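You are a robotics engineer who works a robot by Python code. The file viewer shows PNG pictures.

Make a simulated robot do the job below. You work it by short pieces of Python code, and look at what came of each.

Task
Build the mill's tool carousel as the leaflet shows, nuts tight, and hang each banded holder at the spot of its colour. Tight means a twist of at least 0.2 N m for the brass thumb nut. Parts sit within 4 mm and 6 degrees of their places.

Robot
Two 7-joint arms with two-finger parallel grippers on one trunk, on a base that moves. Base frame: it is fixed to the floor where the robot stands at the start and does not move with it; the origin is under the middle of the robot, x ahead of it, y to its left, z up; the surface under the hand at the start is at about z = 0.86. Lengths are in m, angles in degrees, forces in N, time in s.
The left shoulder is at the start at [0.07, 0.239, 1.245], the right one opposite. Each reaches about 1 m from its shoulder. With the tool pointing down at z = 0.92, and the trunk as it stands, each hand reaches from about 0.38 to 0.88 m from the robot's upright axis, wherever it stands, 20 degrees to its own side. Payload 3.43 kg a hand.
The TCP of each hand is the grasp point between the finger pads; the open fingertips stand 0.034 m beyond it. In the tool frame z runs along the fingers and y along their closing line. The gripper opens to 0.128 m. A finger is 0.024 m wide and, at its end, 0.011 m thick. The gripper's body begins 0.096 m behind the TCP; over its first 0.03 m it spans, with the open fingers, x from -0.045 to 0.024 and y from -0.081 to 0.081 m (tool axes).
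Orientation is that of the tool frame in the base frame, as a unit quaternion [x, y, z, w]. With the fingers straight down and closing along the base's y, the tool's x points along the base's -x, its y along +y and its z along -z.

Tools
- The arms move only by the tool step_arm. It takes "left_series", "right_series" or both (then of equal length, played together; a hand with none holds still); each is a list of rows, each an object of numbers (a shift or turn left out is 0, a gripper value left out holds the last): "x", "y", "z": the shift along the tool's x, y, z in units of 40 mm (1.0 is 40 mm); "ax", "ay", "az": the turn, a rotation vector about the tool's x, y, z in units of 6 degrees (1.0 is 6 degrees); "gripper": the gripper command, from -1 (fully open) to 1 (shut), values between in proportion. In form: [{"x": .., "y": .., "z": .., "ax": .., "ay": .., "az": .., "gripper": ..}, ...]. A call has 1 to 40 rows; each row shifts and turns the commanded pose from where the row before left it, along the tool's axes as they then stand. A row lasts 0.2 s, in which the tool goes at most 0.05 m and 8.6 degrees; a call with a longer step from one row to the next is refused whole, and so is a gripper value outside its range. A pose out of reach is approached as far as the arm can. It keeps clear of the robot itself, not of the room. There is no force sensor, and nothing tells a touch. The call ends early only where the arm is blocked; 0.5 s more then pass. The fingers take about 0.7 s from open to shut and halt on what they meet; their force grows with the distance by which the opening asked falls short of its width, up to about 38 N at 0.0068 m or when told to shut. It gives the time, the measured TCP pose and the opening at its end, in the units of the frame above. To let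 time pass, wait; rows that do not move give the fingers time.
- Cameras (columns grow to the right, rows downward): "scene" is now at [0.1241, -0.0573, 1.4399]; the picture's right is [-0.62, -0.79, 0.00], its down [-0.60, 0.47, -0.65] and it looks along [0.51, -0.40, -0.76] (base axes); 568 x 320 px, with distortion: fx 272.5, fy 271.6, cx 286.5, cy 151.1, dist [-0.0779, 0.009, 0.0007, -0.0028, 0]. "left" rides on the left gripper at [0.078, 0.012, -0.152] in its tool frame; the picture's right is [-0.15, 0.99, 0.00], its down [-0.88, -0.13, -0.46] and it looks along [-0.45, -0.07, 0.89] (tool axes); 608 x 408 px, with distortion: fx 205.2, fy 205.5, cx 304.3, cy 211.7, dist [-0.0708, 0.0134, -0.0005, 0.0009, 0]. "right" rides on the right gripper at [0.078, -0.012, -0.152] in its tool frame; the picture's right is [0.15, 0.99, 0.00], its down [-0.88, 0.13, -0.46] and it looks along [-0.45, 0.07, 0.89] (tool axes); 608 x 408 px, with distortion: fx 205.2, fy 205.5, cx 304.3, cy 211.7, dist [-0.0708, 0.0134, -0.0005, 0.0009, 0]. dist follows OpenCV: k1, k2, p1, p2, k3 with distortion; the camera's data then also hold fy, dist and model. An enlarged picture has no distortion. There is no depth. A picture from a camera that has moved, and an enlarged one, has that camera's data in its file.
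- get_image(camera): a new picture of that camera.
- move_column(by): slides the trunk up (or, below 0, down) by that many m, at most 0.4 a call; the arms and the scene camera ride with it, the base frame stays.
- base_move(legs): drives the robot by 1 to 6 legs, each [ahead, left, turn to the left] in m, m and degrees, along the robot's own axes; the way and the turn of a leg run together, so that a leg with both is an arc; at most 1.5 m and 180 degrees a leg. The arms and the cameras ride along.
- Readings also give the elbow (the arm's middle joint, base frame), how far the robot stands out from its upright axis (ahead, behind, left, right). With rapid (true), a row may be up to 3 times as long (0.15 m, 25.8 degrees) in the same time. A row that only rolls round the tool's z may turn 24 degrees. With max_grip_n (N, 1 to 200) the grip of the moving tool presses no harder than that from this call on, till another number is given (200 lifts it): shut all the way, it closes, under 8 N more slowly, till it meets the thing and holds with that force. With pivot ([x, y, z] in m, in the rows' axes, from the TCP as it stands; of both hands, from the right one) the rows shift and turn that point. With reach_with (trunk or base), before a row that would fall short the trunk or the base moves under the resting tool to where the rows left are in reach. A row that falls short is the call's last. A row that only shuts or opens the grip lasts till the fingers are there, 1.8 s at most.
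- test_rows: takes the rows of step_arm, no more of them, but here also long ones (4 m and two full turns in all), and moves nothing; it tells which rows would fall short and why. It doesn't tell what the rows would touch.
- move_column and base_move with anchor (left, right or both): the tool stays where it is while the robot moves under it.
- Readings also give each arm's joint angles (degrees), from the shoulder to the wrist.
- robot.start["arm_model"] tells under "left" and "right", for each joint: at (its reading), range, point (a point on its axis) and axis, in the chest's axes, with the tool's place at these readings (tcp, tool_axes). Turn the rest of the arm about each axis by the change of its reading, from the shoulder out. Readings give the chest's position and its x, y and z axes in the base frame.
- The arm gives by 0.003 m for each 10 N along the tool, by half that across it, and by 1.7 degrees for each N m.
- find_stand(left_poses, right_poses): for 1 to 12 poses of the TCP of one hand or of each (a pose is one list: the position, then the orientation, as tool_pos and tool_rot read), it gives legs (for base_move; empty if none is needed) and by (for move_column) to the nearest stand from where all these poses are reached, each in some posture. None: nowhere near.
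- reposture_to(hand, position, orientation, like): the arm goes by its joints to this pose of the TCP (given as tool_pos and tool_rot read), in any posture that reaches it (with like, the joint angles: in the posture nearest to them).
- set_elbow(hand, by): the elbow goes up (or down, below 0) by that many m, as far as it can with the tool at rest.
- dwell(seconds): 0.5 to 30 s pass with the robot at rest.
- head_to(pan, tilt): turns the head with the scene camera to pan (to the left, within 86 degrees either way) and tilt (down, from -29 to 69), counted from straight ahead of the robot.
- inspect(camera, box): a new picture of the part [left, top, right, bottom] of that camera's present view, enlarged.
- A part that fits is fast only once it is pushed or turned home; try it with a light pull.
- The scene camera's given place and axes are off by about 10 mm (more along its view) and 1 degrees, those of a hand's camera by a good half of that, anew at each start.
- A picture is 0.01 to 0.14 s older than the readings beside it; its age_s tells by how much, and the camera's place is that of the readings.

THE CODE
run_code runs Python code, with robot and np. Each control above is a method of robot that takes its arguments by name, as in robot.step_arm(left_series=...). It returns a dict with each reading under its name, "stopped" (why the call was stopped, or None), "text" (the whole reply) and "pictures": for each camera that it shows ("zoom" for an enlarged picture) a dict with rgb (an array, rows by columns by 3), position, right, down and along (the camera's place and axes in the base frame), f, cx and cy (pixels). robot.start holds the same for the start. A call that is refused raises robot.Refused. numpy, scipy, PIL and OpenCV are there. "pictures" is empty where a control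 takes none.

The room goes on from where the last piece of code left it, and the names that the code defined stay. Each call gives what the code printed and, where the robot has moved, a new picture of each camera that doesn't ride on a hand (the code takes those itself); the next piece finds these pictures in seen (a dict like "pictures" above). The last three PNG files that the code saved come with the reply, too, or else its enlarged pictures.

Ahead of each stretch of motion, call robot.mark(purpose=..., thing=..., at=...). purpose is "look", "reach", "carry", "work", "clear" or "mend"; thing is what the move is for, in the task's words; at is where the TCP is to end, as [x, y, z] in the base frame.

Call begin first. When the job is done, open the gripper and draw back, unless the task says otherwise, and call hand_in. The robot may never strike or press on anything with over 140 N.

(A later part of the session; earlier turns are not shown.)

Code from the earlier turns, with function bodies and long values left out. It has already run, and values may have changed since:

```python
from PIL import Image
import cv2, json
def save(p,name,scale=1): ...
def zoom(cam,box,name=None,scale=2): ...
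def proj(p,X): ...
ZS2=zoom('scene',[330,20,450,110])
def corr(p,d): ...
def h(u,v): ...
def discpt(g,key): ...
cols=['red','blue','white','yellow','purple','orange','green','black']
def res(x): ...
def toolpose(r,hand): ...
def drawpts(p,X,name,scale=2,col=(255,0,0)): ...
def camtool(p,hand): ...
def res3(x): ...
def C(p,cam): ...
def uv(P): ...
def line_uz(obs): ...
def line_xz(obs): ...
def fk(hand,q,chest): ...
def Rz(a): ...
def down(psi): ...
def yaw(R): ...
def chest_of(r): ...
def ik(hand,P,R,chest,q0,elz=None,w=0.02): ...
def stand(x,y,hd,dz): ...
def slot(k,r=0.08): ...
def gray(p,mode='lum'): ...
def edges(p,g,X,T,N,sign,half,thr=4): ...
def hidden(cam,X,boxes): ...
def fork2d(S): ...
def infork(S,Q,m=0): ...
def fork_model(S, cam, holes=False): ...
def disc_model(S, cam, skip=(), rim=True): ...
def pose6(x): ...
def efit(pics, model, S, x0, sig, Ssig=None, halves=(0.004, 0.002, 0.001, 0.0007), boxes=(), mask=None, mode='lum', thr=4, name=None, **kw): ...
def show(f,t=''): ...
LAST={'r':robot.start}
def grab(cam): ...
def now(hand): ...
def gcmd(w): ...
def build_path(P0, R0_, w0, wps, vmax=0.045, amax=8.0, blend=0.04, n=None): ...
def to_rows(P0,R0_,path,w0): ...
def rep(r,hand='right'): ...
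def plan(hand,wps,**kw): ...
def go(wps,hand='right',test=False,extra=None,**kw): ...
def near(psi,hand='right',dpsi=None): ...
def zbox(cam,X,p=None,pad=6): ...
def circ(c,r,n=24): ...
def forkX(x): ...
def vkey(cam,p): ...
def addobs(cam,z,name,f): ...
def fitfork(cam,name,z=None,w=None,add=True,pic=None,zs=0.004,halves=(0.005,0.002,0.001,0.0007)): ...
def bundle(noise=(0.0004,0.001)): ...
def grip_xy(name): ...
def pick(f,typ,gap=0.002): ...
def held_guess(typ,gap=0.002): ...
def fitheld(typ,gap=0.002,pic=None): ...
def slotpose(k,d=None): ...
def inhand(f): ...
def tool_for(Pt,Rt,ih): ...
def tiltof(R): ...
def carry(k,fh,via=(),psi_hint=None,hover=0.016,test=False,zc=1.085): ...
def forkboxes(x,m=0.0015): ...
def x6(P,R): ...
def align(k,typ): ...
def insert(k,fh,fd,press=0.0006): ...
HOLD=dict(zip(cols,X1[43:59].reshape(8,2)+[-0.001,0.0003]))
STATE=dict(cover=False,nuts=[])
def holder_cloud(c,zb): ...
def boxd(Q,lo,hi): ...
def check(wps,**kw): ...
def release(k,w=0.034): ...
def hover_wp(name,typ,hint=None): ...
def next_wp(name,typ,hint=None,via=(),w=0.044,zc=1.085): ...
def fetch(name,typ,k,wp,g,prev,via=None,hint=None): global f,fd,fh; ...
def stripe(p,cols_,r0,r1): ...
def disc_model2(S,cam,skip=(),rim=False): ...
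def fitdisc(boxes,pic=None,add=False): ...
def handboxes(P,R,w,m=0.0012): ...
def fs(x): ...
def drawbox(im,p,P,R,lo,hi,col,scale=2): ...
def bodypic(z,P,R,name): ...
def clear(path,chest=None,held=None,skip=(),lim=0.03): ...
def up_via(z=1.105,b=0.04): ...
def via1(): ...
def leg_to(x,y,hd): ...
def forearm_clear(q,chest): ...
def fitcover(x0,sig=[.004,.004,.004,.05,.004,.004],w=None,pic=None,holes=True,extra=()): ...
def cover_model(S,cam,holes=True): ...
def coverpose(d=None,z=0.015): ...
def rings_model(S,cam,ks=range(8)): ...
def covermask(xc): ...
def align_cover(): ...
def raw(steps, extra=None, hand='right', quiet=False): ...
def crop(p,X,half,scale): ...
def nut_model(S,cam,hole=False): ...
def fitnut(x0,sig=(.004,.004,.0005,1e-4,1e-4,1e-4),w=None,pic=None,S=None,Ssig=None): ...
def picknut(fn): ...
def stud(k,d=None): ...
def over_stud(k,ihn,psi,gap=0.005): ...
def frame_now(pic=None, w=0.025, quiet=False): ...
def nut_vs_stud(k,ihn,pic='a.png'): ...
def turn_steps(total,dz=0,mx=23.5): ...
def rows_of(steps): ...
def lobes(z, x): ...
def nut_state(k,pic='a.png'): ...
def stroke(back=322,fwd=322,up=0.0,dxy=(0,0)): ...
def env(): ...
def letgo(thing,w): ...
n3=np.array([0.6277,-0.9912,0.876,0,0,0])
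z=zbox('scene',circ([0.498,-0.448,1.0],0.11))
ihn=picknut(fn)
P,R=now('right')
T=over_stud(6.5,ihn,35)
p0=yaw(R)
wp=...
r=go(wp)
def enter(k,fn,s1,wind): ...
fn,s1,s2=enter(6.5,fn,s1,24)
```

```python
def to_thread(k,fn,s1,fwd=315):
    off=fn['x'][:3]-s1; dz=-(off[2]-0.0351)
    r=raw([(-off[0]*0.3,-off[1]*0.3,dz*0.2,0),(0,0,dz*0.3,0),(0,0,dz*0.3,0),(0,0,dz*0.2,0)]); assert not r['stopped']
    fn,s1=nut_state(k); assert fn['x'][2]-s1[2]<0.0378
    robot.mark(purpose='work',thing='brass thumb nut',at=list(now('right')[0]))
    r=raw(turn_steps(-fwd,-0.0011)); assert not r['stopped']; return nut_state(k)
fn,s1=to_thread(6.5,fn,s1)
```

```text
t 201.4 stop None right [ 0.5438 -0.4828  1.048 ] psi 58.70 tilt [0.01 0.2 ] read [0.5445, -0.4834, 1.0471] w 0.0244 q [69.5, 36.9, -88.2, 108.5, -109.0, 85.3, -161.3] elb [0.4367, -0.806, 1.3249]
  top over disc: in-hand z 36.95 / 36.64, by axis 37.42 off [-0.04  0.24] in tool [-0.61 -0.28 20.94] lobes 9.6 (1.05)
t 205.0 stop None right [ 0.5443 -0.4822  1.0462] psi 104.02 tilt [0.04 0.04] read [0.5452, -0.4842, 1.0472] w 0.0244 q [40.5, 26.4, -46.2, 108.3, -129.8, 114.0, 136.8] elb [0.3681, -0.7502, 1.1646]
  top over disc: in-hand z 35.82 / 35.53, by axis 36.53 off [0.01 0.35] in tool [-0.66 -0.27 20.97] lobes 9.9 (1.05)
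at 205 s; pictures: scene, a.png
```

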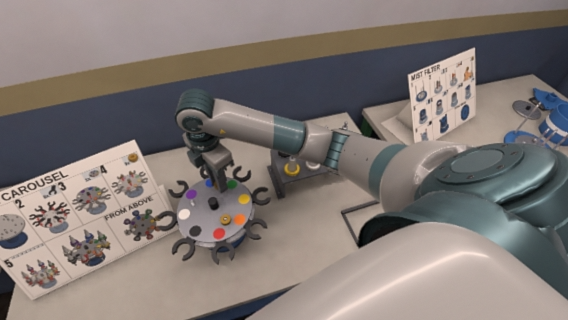

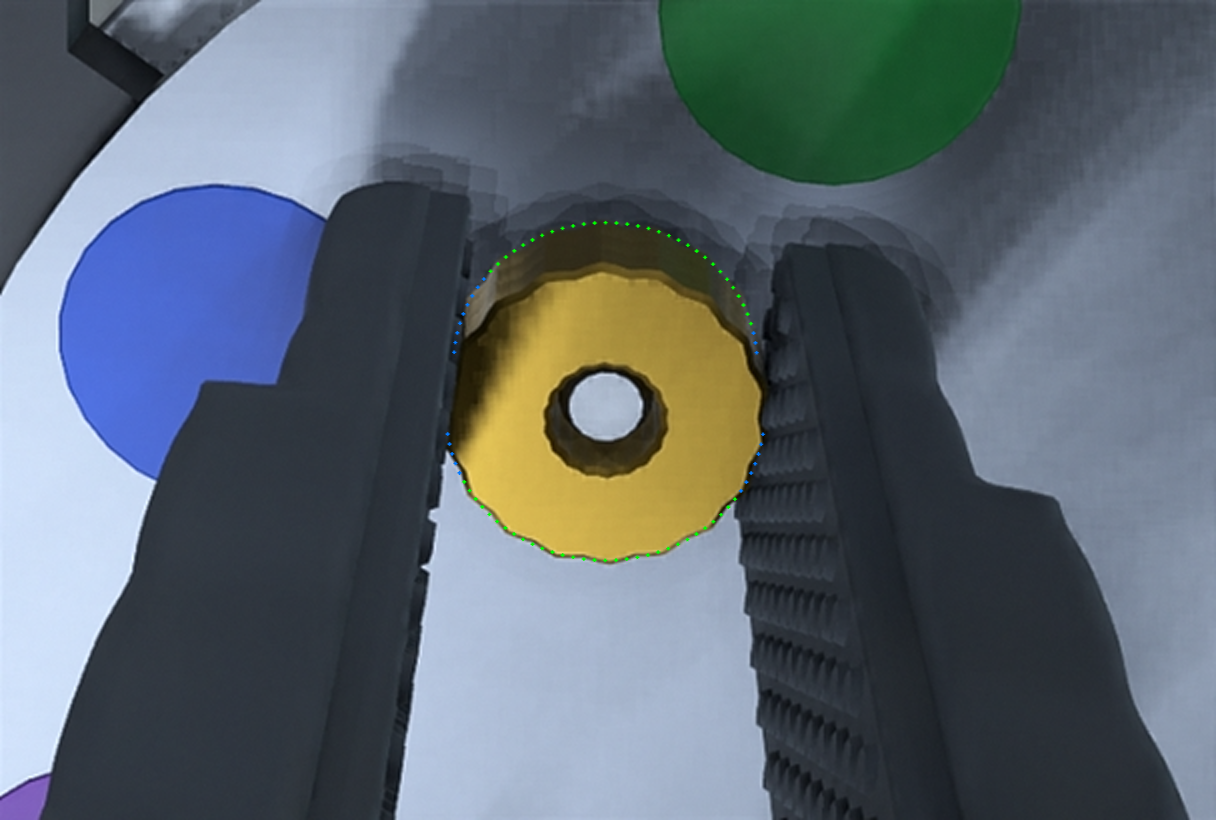

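```python
r=stroke(315,315,up=0.0018); assert not r['stopped']; nut_state(6.5)
r=stroke(315,315,up=0.0002); assert not r['stopped']; nut_state(6.5)
r=stroke(315,315,up=0.0002); assert not r['stopped']; nut_state(6.5)
r=stroke(315,260,up=0.0002); assert not r['stopped']; nut_state(6.5)
```

```text
t 212.9 stop None right [ 0.5445 -0.484   1.0445] psi 103.98 tilt [0.28 0.21] read [0.5454, -0.4842, 1.0442] w 0.0247 q [50.0, 32.7, -61.4, 108.5, -120.8, 103.3, 144.8] elb [0.3937, -0.7852, 1.2191]
  top over disc: in-hand z 33.63 / 33.48, by axis 35.50 off [-0.29  0.78] in tool [-1.74 -0.2  20.61] lobes 4.8 (1.07)
t 220.9 stop None right [ 0.5436 -0.4832  1.043 ] psi 103.74 tilt [0.13 0.14] read [0.5436, -0.4829, 1.043] w 0.0238 q [50.1, 32.6, -61.5, 108.3, -120.8, 103.1, 145.0] elb [0.3975, -0.7855, 1.2215]
  top over disc: in-hand z 32.40 / 32.25, by axis 34.25 off [-0.29  0.77] in tool [-1.26 -0.14 20.51] lobes 16.5 (1.05)
t 228.8 stop None right [ 0.5447 -0.4835  1.04  ] psi 103.82 tilt [0.08 0.04] read [0.5439, -0.4828, 1.0406] w 0.024 q [50.7, 33.0, -62.7, 108.3, -120.3, 102.2, 145.4] elb [0.3946, -0.7881, 1.2257]
  top over disc: in-hand z 30.78 / 30.65, by axis 33.13 off [-0.37  0.99] in tool [-1.35 -0.12 20.35] lobes 14.5 (1.09)
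t 236.2 stop None right [ 0.5439 -0.4833  1.0399] psi 159.74 tilt [-0.08 -0.1 ] read [0.5435, -0.4839, 1.0412] w 0.0242 q [56.4, 34.9, -71.2, 107.8, -116.3, 96.3, 92.4] elb [0.4135, -0.7959, 1.2574]
  top over disc: in-hand z 30.33 / 30.07, by axis 32.28 off [-0.8   0.42] in tool [-0.2  -0.11 20.37] lobes 0.1 (1.06)
at 236 s; pictures: scene, a.png
```

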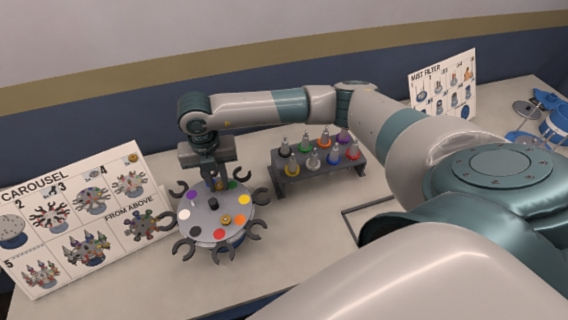

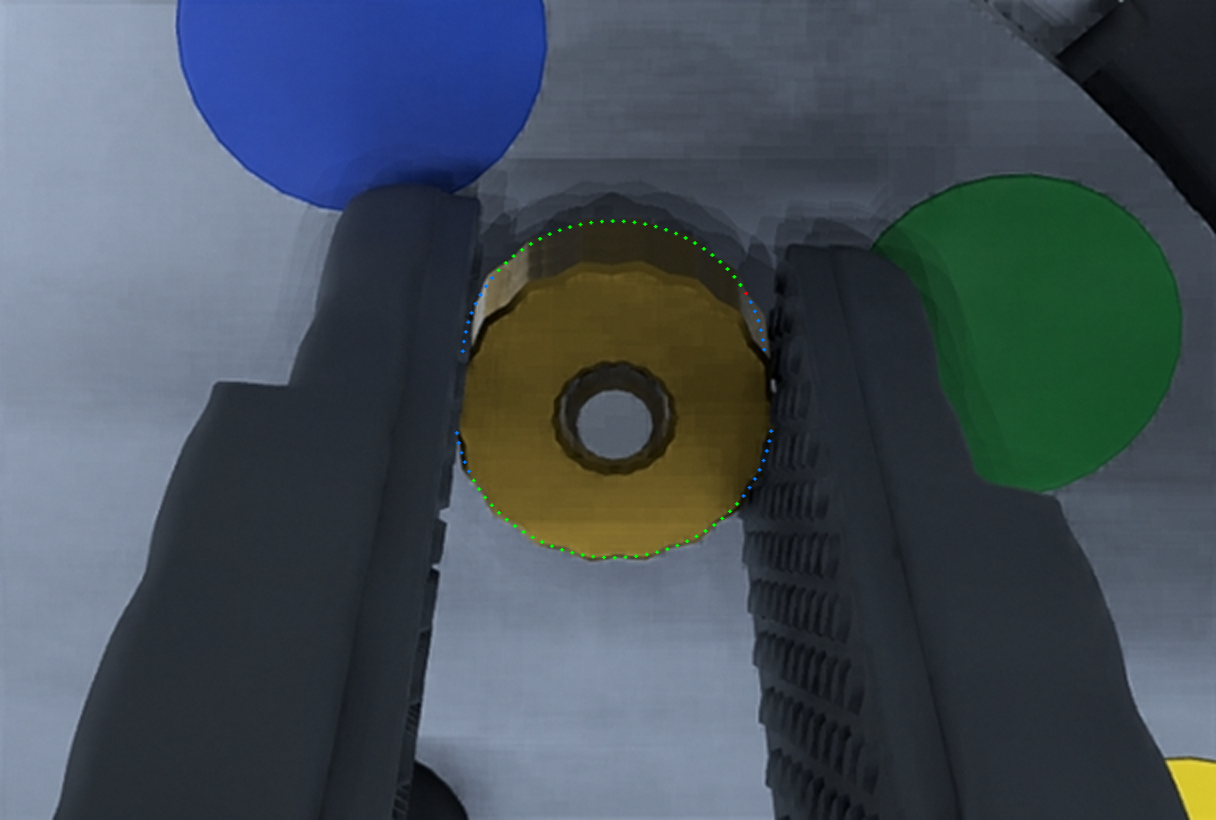

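```python
r=raw([(0,0,0,-7),(0,0,0,-7)]); nut_state(6.5)
```

```text
t 237.2 stop None right [ 0.5441 -0.4839  1.04  ] psi 145.10 tilt [0.17 0.19] read [0.5439, -0.4842, 1.0412] w 0.0249 q [54.7, 34.6, -68.9, 108.2, -117.7, 97.6, 106.4] elb [0.4061, -0.793, 1.2466]
  top over disc: in-hand z 30.26 / 30.26, by axis 32.24 off [-0.72  0.52] in tool [-0.83 -0.11 20.36] lobes 5.7 (1.08)
at 237 s; pictures: scene, a.png
```

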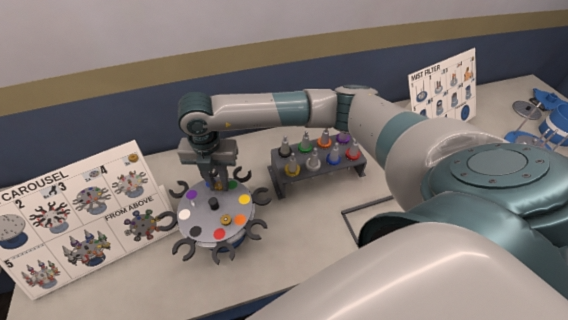

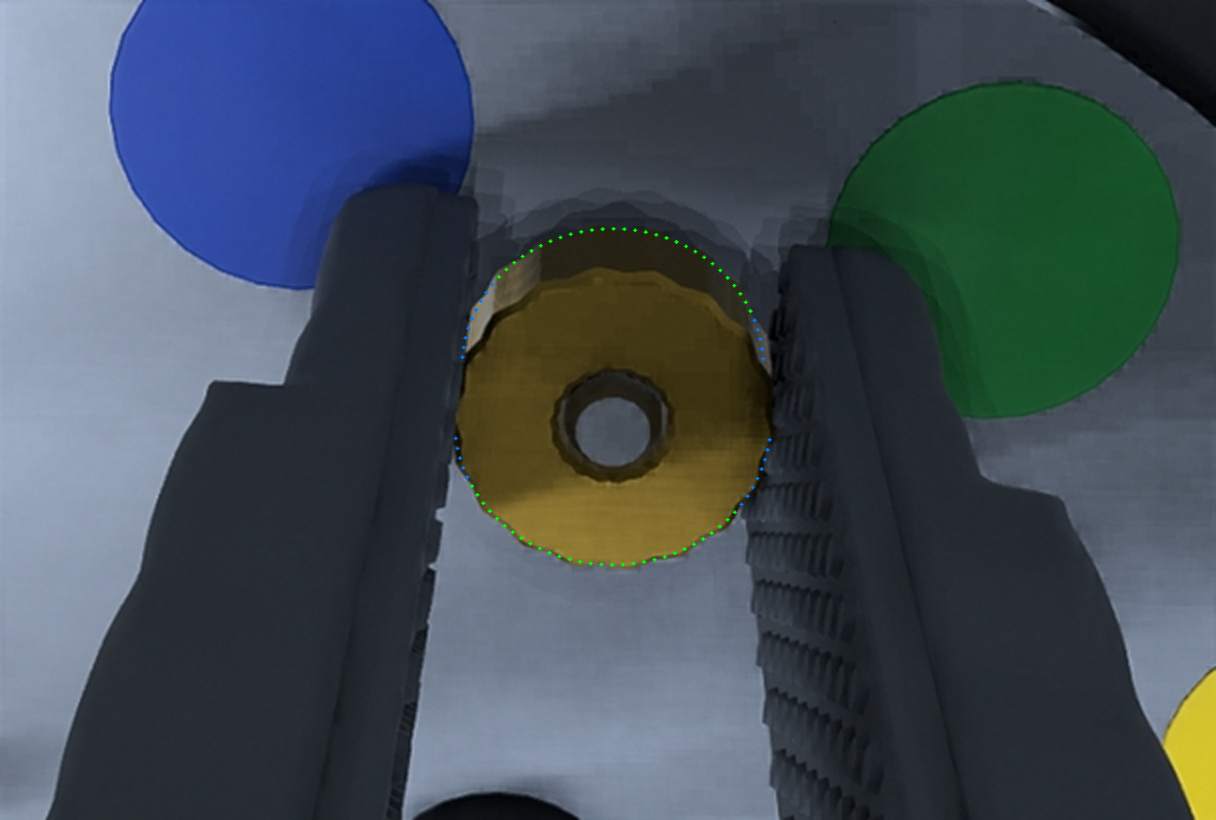

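```python
STATE['nuts'].append(6.5); letgo('brass thumb nut',0.036)
n2=np.array([0.7925,-0.5519,0.876,0,0,0]); P,R=now('right'); p0=yaw(R); p1=325
wp=[dict(p=[P[0],P[1],1.105],v=0.03,b=0.025,psi=p0+10),dict(p=[n2[0]-0.025,n2[1]+0.004,1.09],psi=p1-12,b=0.04,tilt=[0,0,0],w=0.046),dict(p=[n2[0],n2[1],1.02],psi=p1)]
check(wp); cp,cR=chest_of(LAST['r']); clear(np.array([np.r_[n2[:2],z,p1,0,0,0,0.046] for z in(0.945,0.897)]),chest=(cp-[0,0,0.075],cR))
```

```text
width 0.0358
shoulder-wrist 0.499..0.742 {('finger', 'nuts'): (5, (0.544, -0.483, 1.051)), ('finger', 'studs'): (14, (0.544, -0.483, 1.051)), ('finger', 'forks'): (17, (0.544, -0.483, 1.051)), ('finger', 'disc'): (27, (0.544, -0.483, 1.051)), ('wrist', 'wall'): (28, (0.792, -0.552, 1.02))}
25 rows: every row is in reach
shoulder-wrist 0.742..0.756 {('wrist', 'wall'): (28, (0.792, -0.552, 0.945))}
at 238 s; pictures: scene
```

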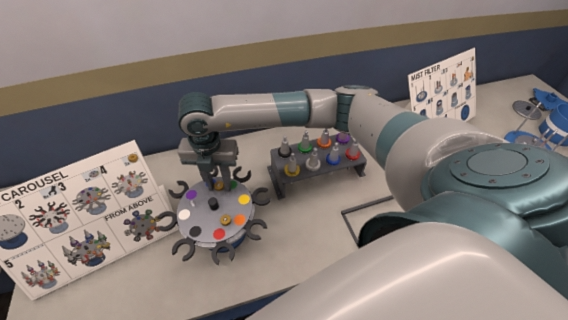

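```python
wp[-1]['p'][2]=1.06; wp[1]['p'][2]=1.10
robot.mark(purpose='reach',thing='brass thumb nut',at=[n2[0],n2[1],0.898]); r=go(wp); assert not r['stopped']
r=robot.move_column(by=-0.12); rep(r); assert not r['stopped']
z=zbox('scene',circ([0.498,-0.448,1.0],0.11)); save(z,'b.png',2)
fn=fitnut(n2); assert fn['n']>50
ihn=picknut(fn); assert 0.022<LAST['r']['right_gripper_width']<0.028
```

```text
t 243.9 stop None right [ 0.7938 -0.5535  1.0602] psi -35.46 tilt [ 0.43 -0.09] read [0.793, -0.553, 1.059] w 0.0457 q [75.0, 21.4, -81.6, 46.9, -102.4, 82.7, -114.1] elb [0.485, -0.6932, 1.3495]
t 245.9 stop None right [ 0.7939 -0.5542  0.9409] psi -35.45 tilt [ 0.44 -0.2 ] read [0.7943, -0.5532, 0.941] w 0.0457 q [75.2, 21.6, -81.9, 47.2, -102.1, 82.6, -113.9] elb [0.4881, -0.6972, 1.232]
nut pos [ 0.7932 -0.5527  0.8766] yaw/tilt [0. 0. 0.] n 75 rms mm 0.151 sd [0.11 0.07 0.35 0.1  0.1  0.1 ]
t 248.5 stop None right [ 0.7914 -0.5514  0.8957] psi -34.91 tilt [0.19 0.38] read [0.7927, -0.5513, 0.8971] w 0.024 q [72.2, 19.2, -82.2, 41.7, -102.3, 78.8, -117.3] elb [0.482, -0.6784, 1.2061]
nut pos [ 0.7913 -0.5517  0.8764] yaw/tilt [0. 0. 0.] n 58 rms mm 0.140 sd [0.13 0.09 0.33 0.1  0.1  0.1 ]
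nut in tool [-0.215  -0.2474 19.3901]
at 248 s; pictures: scene, b.png, a.png
```

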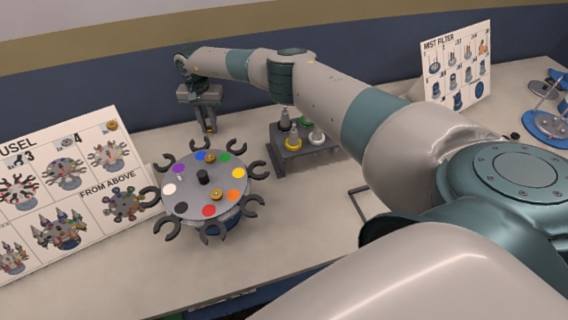

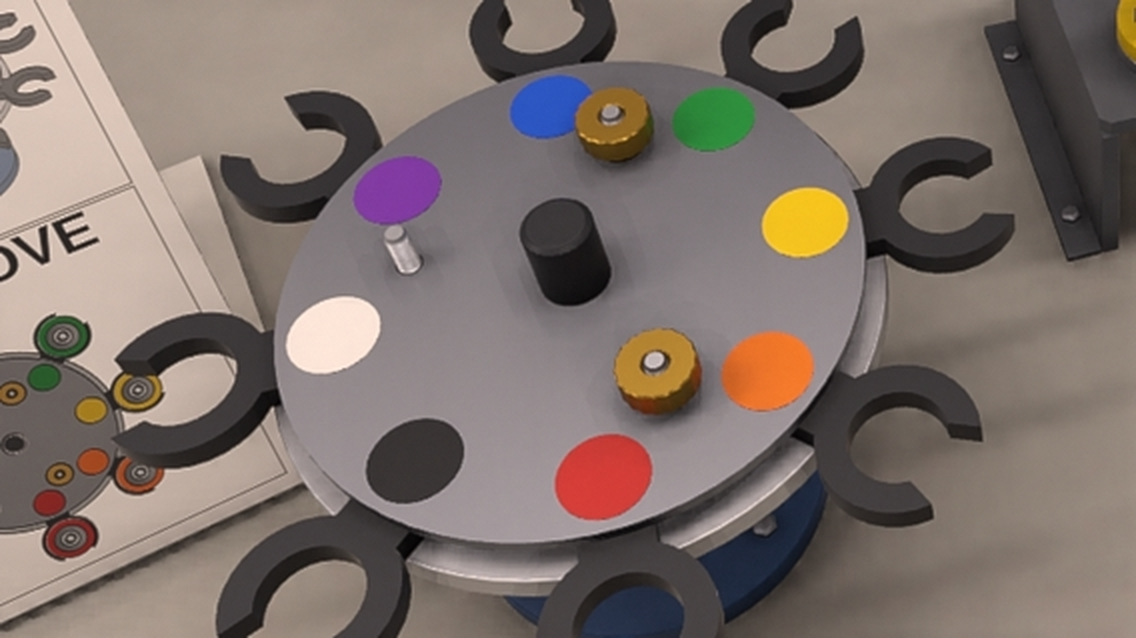

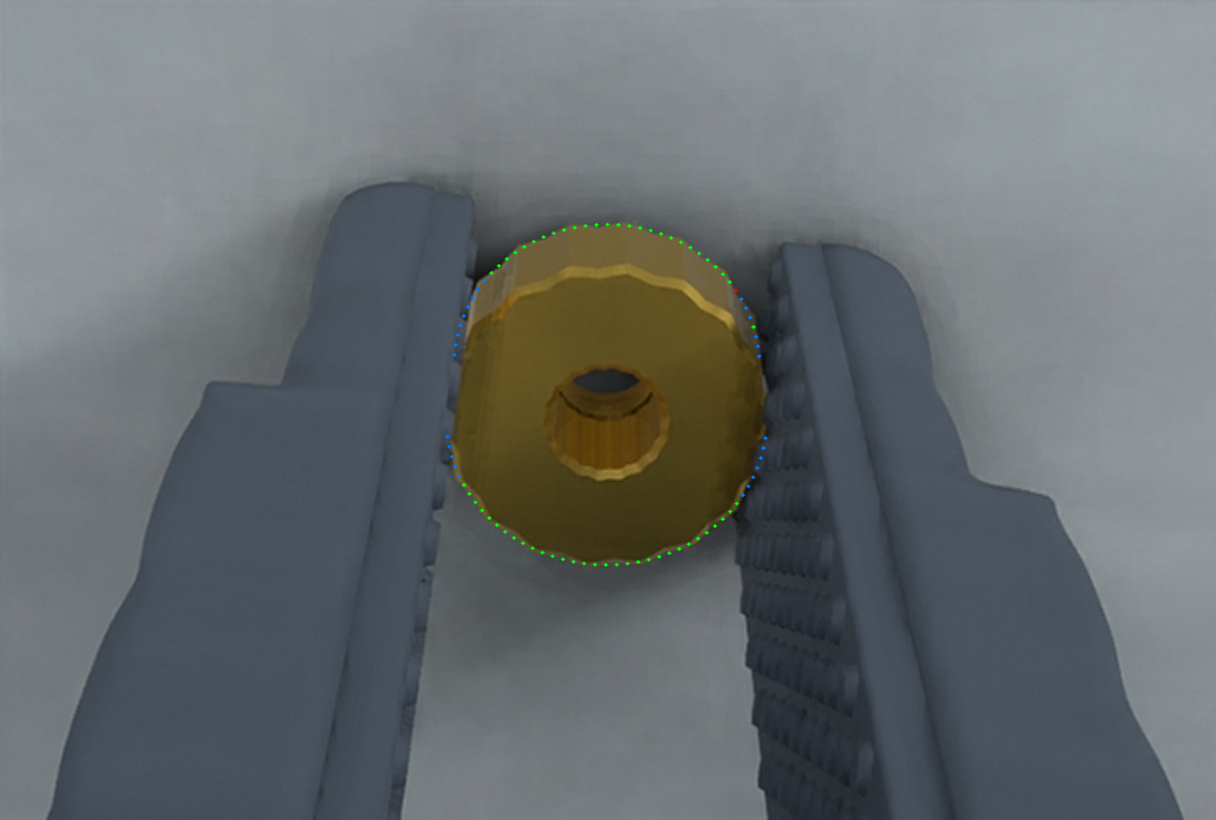

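```python
T=over_stud(0.5,ihn,42); robot.mark(purpose='carry',thing='brass thumb nut',at=list(T))
r=robot.move_column(by=0.12); rep(r); assert not r['stopped']
P,R=now('right')
wp=[dict(p=[0.755,-0.535,1.10],psi=yaw(R)+12,b=0.05,tilt=[0,0,0]),dict(p=[T[0],T[1],1.105],psi=40,b=0.025),dict(p=T,psi=42,v=0.015)]
check(wp,held=([-0.013,-0.013,0.02],[0.013,0.013,0.038]))
r=go(wp); assert not r['stopped']; fn,s1,s2=nut_vs_stud(0.5,ihn)
```

```text
t 250.9 stop None right [ 0.7915 -0.553   1.0159] psi -34.96 tilt [0.09 0.4 ] read [0.7912, -0.5514, 1.0171] w 0.024 q [72.5, 19.7, -82.7, 42.7, -101.8, 78.8, -116.8] elb [0.4832, -0.682, 1.3267]
shoulder-wrist 0.511..0.731 {('held', 'studs'): (1, (0.533, -0.402, 1.063)), ('finger', 'studs'): (8, (0.533, -0.402, 1.063)), ('held', 'forks'): (25, (0.533, -0.402, 1.063)), ('finger', 'forks'): (29, (0.533, -0.402, 1.063))}
14 rows: every row is in reach
t 254.1 stop None right [ 0.5344 -0.4001  1.0636] psi 41.45 tilt [-0.14 -0.19] read [0.5342, -0.4004, 1.0634] w 0.024 q [73.4, 27.0, -91.1, 106.6, -106.8, 85.7, -135.9] elb [0.4715, -0.7338, 1.3337]
cover pos [ 0.4992 -0.4473  1.005 ] yaw/tilt [29.89  0.1  -0.1 ] n 153 rms mm 0.090 sd [0.02 0.02 0.06 0.24 1.04 1.02]
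rings 6 pos [ 0.4994 -0.4474  0.9898] yaw/tilt [30.07  0.06 -0.21] n 412 rms mm 0.108 sd [0.02 0.02 0.04 0.11 0.58 0.6 ]
nut pos [ 0.5347 -0.3999  1.0439] yaw/tilt [-0.  0. -0.] n 61 rms mm 0.143 sd [0.08 0.1  0.24 0.1  0.1  0.1 ]
nut in tool [-0.3221 -0.0988 19.638 ]
nut top - stud base: rings [ 0.0356  1.4596 53.9276] cover [ 0.143   1.4907 53.7735]
at 254 s; pictures: scene, b.png, a.png
```

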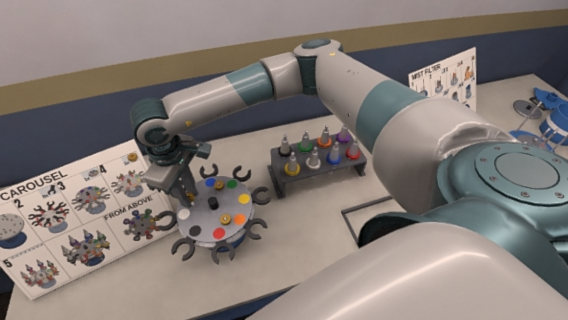

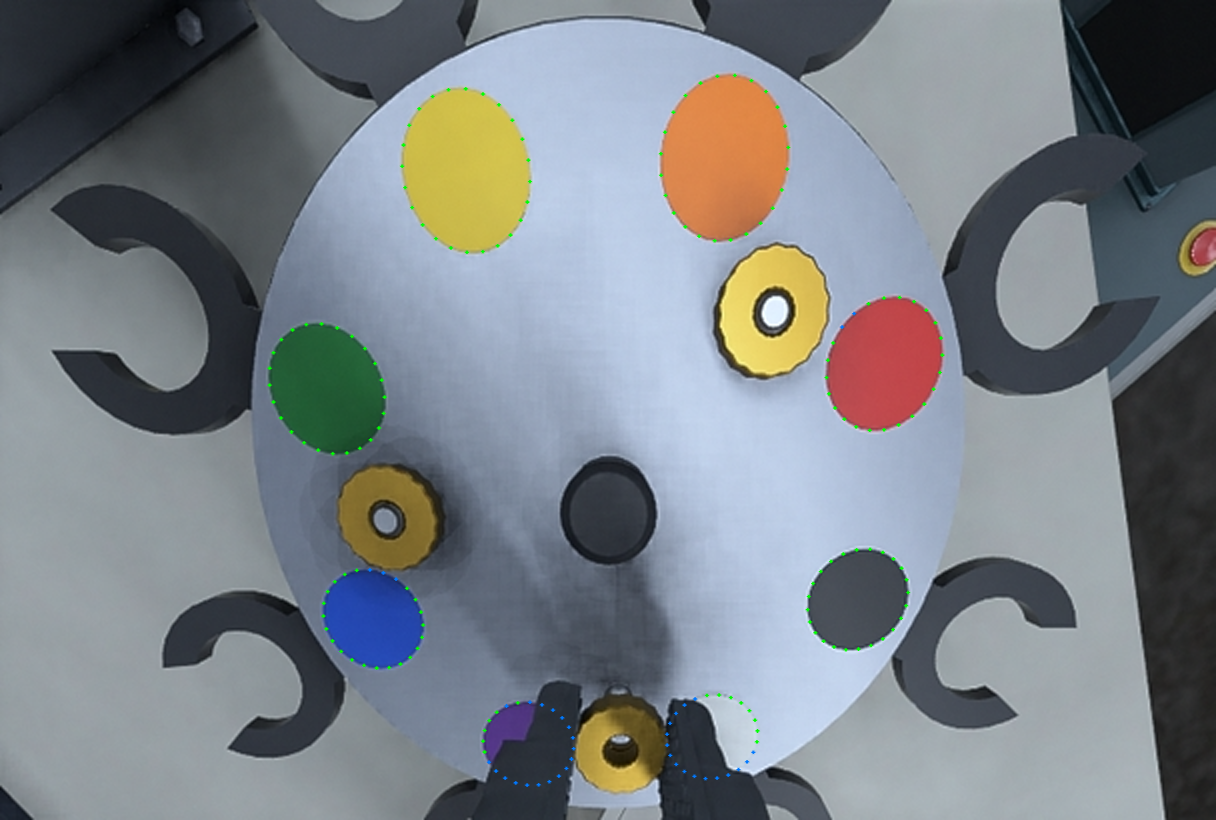

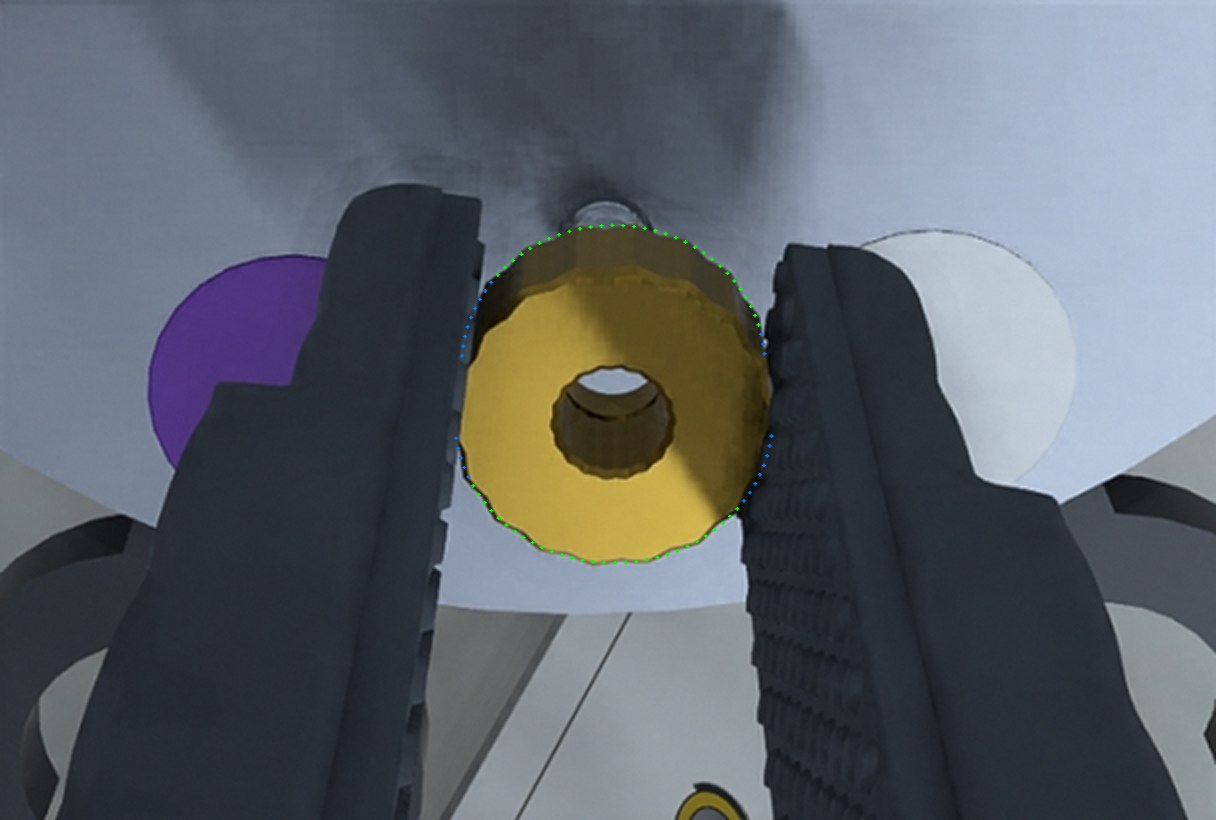

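```python
fn,s1,s2=enter(0.5,fn,s1,24); off=fn['x'][:3]-s1
assert off[2]<0.0468 and np.linalg.norm(off[:2])<0.0012
fn,s1=to_thread(0.5,fn,s1)
```

```text
t 256.2 stop None right [ 0.5342 -0.4015  1.0544] psi 65.69 tilt [0.11 0.02] read [0.5334, -0.401, 1.0544] w 0.024 q [74.6, 26.8, -93.9, 106.0, -106.6, 83.4, -159.8] elb [0.4734, -0.7362, 1.3386]
cover pos [ 0.4989 -0.4478  1.0042] yaw/tilt [29.9   0.12 -0.05] n 150 rms mm 0.075 sd [0.03 0.02 0.05 0.25 0.95 0.98]
rings 7 pos [ 0.4992 -0.448   0.9889] yaw/tilt [30.12  0.29 -0.1 ] n 391 rms mm 0.142 sd [0.02 0.02 0.04 0.14 0.54 0.57]
nut pos [ 0.5346 -0.4013  1.0345] yaw/tilt [-0.  0.  0.] n 62 rms mm 0.139 sd [0.06 0.11 0.24 0.1  0.1  0.1 ]
nut in tool [-0.3638 -0.2308 19.811 ]
nut top - stud base: rings [ 0.2178  0.6127 45.3466] cover [ 0.3374  0.5605 45.1824]
t 257.3 stop None right [ 0.5331 -0.4029  1.0468] psi 65.70 tilt [0.07 0.08] read [0.5332, -0.4031, 1.0469] w 0.024 q [73.9, 26.7, -94.3, 105.3, -107.2, 82.8, -160.2] elb [0.4773, -0.7333, 1.3342]
  top over disc: in-hand z 37.05 / 36.86, by axis 37.21 off [-0.31  0.16] in tool [-0.2  -0.24 19.59] lobes 19.2 (1.09)
t 260.9 stop None right [ 0.5331 -0.4026  1.0457] psi 111.08 tilt [0.13 0.16] read [0.5333, -0.4022, 1.0453] w 0.024 q [45.5, 19.3, -54.8, 105.2, -129.3, 112.7, 138.5] elb [0.394, -0.6922, 1.1715]
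  top over disc: in-hand z 36.25 / 35.58, by axis 36.85 off [-0.12  0.24] in tool [-0.24 -0.23 19.59] lobes 19.9 (1.03)
at 261 s; pictures: scene, b.png, a.png
```

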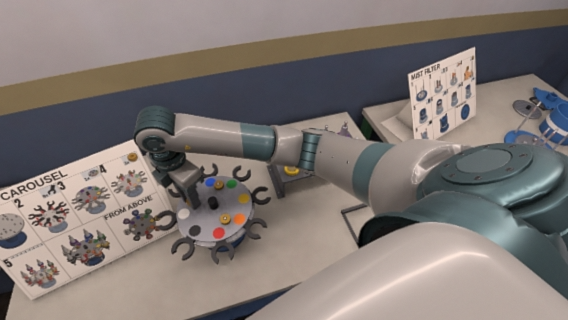

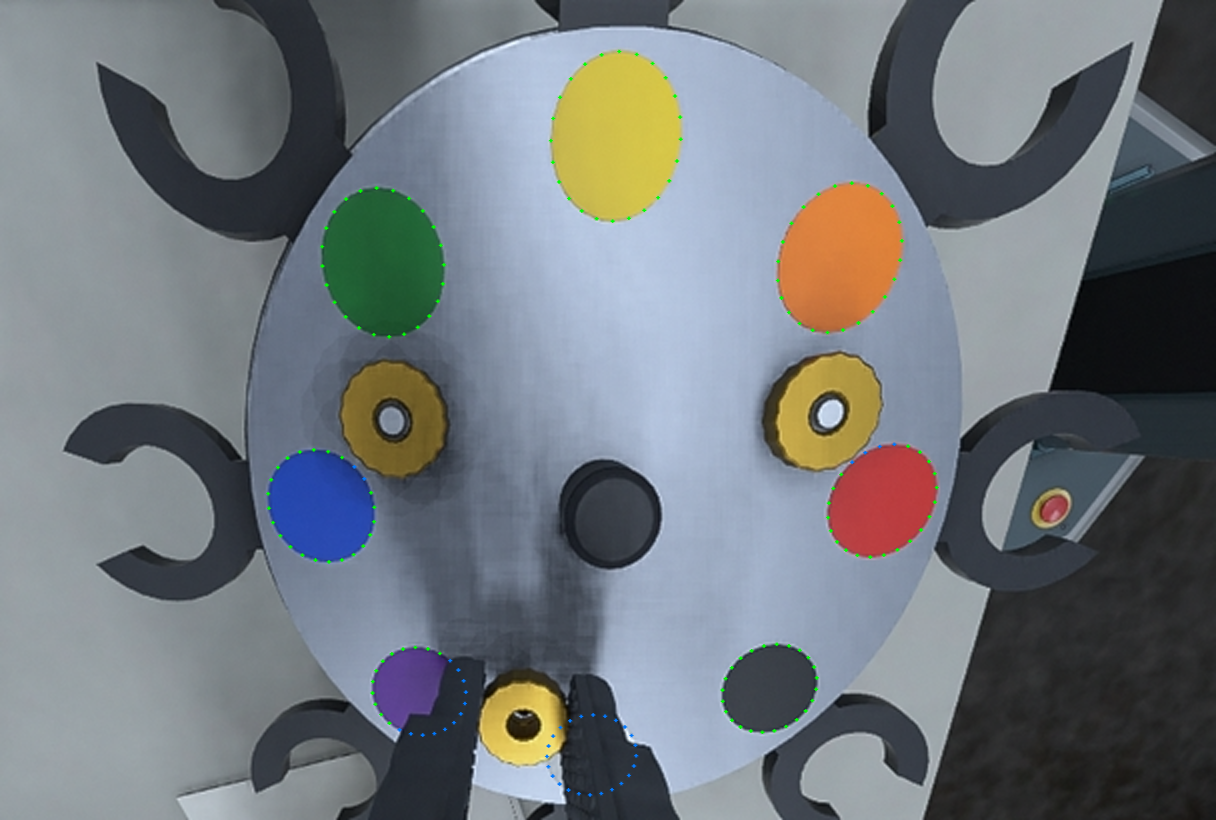

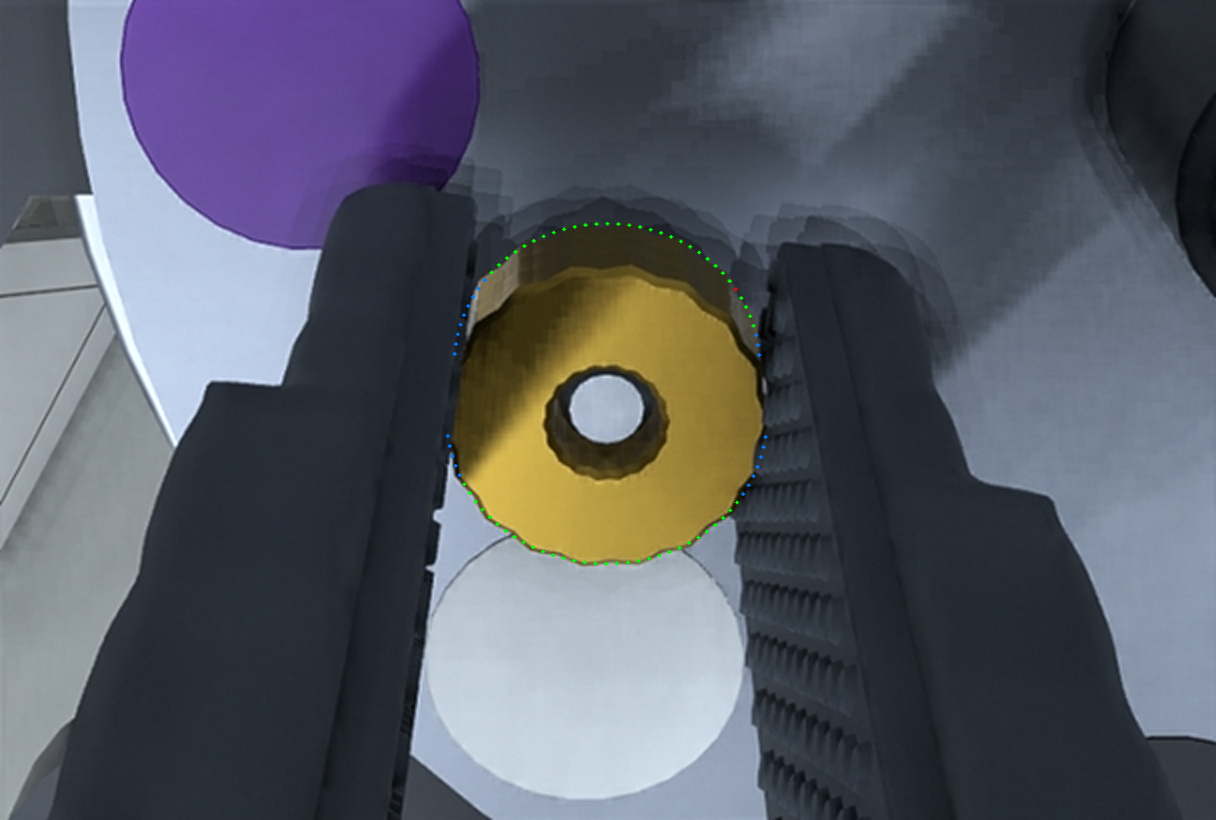

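```python
ihn=np.array([-0.0005,-0.0002,0.0212])
r=stroke(315,315,up=0.0045); assert not r['stopped']; nut_state(0.5)
r=stroke(315,315,up=0.0004); assert not r['stopped']; nut_state(0.5)
r=stroke(315,315,up=0.0004); assert not r['stopped']; nut_state(0.5)
r=stroke(315,255,up=0.0004); assert not r['stopped']; nut_state(0.5)
r=raw([(0,0,0,-7),(0,0,0,-7)]); nut_state(0.5)
```

```text
t 268.8 stop None right [ 0.5343 -0.4026  1.0461] psi 110.66 tilt [ 0.14 -0.  ] read [0.5332, -0.402, 1.0458] w 0.0244 q [55.9, 24.5, -69.8, 105.4, -119.1, 101.3, 146.8] elb [0.4272, -0.7248, 1.2327]
  top over disc: in-hand z 35.12 / 34.38, by axis 35.85 off [-0.19  0.26] in tool [ 0.04 -0.23 21.33] lobes 15.3 (1.07)
t 276.4 stop None right [ 0.5331 -0.4009  1.0441] psi 110.71 tilt [ 0.14 -0.27] read [0.5346, -0.4016, 1.0438] w 0.0248 q [56.0, 24.6, -70.0, 105.4, -118.9, 100.9, 146.9] elb [0.4302, -0.7269, 1.2272]
  top over disc: in-hand z 33.48 / 32.78, by axis 34.75 off [-0.33  0.46] in tool [ 0.2  -0.23 21.17] lobes 10.1 (1.04)
t 284.3 stop None right [ 0.5324 -0.4016  1.0426] psi 110.48 tilt [ 0.15 -0.22] read [0.5335, -0.4025, 1.0437] w 0.024 q [55.9, 24.6, -70.1, 105.3, -119.2, 100.8, 147.0] elb [0.43, -0.7265, 1.2321]
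  top over disc: in-hand z 32.12 / 31.35, by axis 33.72 off [-0.39  0.59] in tool [ 0.52 -0.16 21.05] lobes 0.3 (1.09)
t 291.5 stop None right [ 0.5339 -0.4017  1.0407] psi 171.08 tilt [0.2  0.45] read [0.5337, -0.4013, 1.0426] w 0.0247 q [62.6, 26.3, -79.6, 105.4, -114.7, 93.7, 90.1] elb [0.4486, -0.7325, 1.2728]
  top over disc: in-hand z 30.98 / 31.05, by axis 32.22 off [-0.53  0.34] in tool [-0.62 -0.28 21.08] lobes 1.6 (1.04)
t 292.5 stop None right [ 0.5338 -0.4019  1.0417] psi 157.01 tilt [0.16 0.25] read [0.5338, -0.4014, 1.0426] w 0.0236 q [61.1, 25.9, -77.6, 105.3, -115.6, 95.4, 103.5] elb [0.4447, -0.7329, 1.2627]
  top over disc: in-hand z 31.06 / 31.07, by axis 32.24 off [-0.43  0.41] in tool [-0.76 -0.29 21.09] lobes 7.5 (1.08)
at 292 s; pictures: scene, a.png
```

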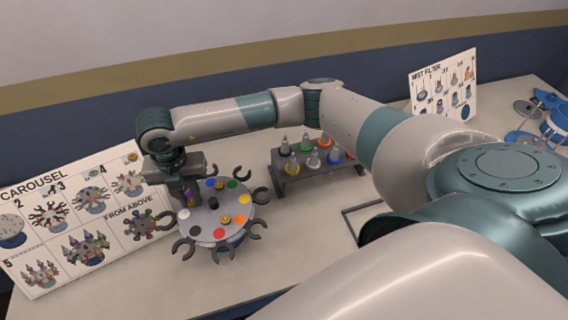

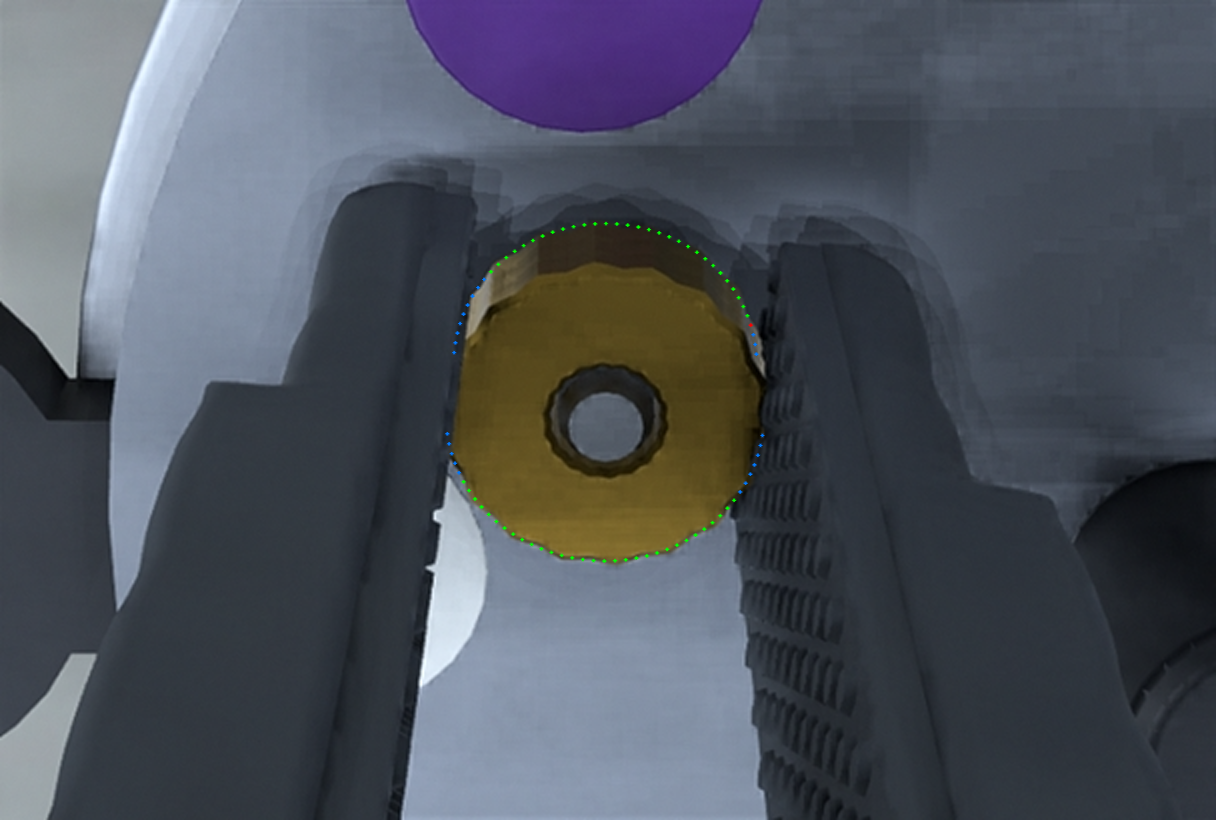

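```python
STATE['nuts'].append(0.5)
def side(p,c,z0,z1,s=0.0002,hw=0.03):
    d=np.r_[c-p['position'][:2],0]; d/=np.linalg.norm(d); t=np.cross(d,[0,0,1])
    zs=np.arange(z1,z0,-s); xs=np.arange(-hw,hw,s); X=np.r_[c,0]+xs[None,:,None]*t+zs[:,None,None]*np.array([0,0,1.])
    u=proj(p,X.reshape(-1,3)).astype(np.float32); im=cv2.remap(np.asarray(p['rgb']),u[:,0].reshape(X.shape[:2]),u[:,1].reshape(X.shape[:2]),cv2.INTER_CUBIC)
    for z in np.arange(np.ceil(z0*100)/100,z1,0.01):
        r=int((z1-z)/s); cv2.line(im,(0,r),(20,r),(255,255,0),1); cv2.putText(im,'%.2f'%z,(22,r+4),0,0.35,(255,255,0),1)
    for x in(-0.02,-0.01,0,0.01,0.02): cv2.line(im,(int((x+hw)/s),0),(int((x+hw)/s),12),(255,255,0),1)
    return im
zs2=C(ZS2,'scene')
Image.fromarray(np.hstack([side(zs2,HOLD[c],0.85,1.05) for c in('yellow','white','blue','red')])).save('a.png')
ZS5=zbox('scene',np.vstack([circ([*HOLD[c],z],0.03) for c in cols for z in(0.87,1.04)])); save(ZS5,'b.png',2)
zoom('scene',[10,170,150,290],'c.png')
```

```text
at 292 s; pictures: a.png, b.png, c.png
```

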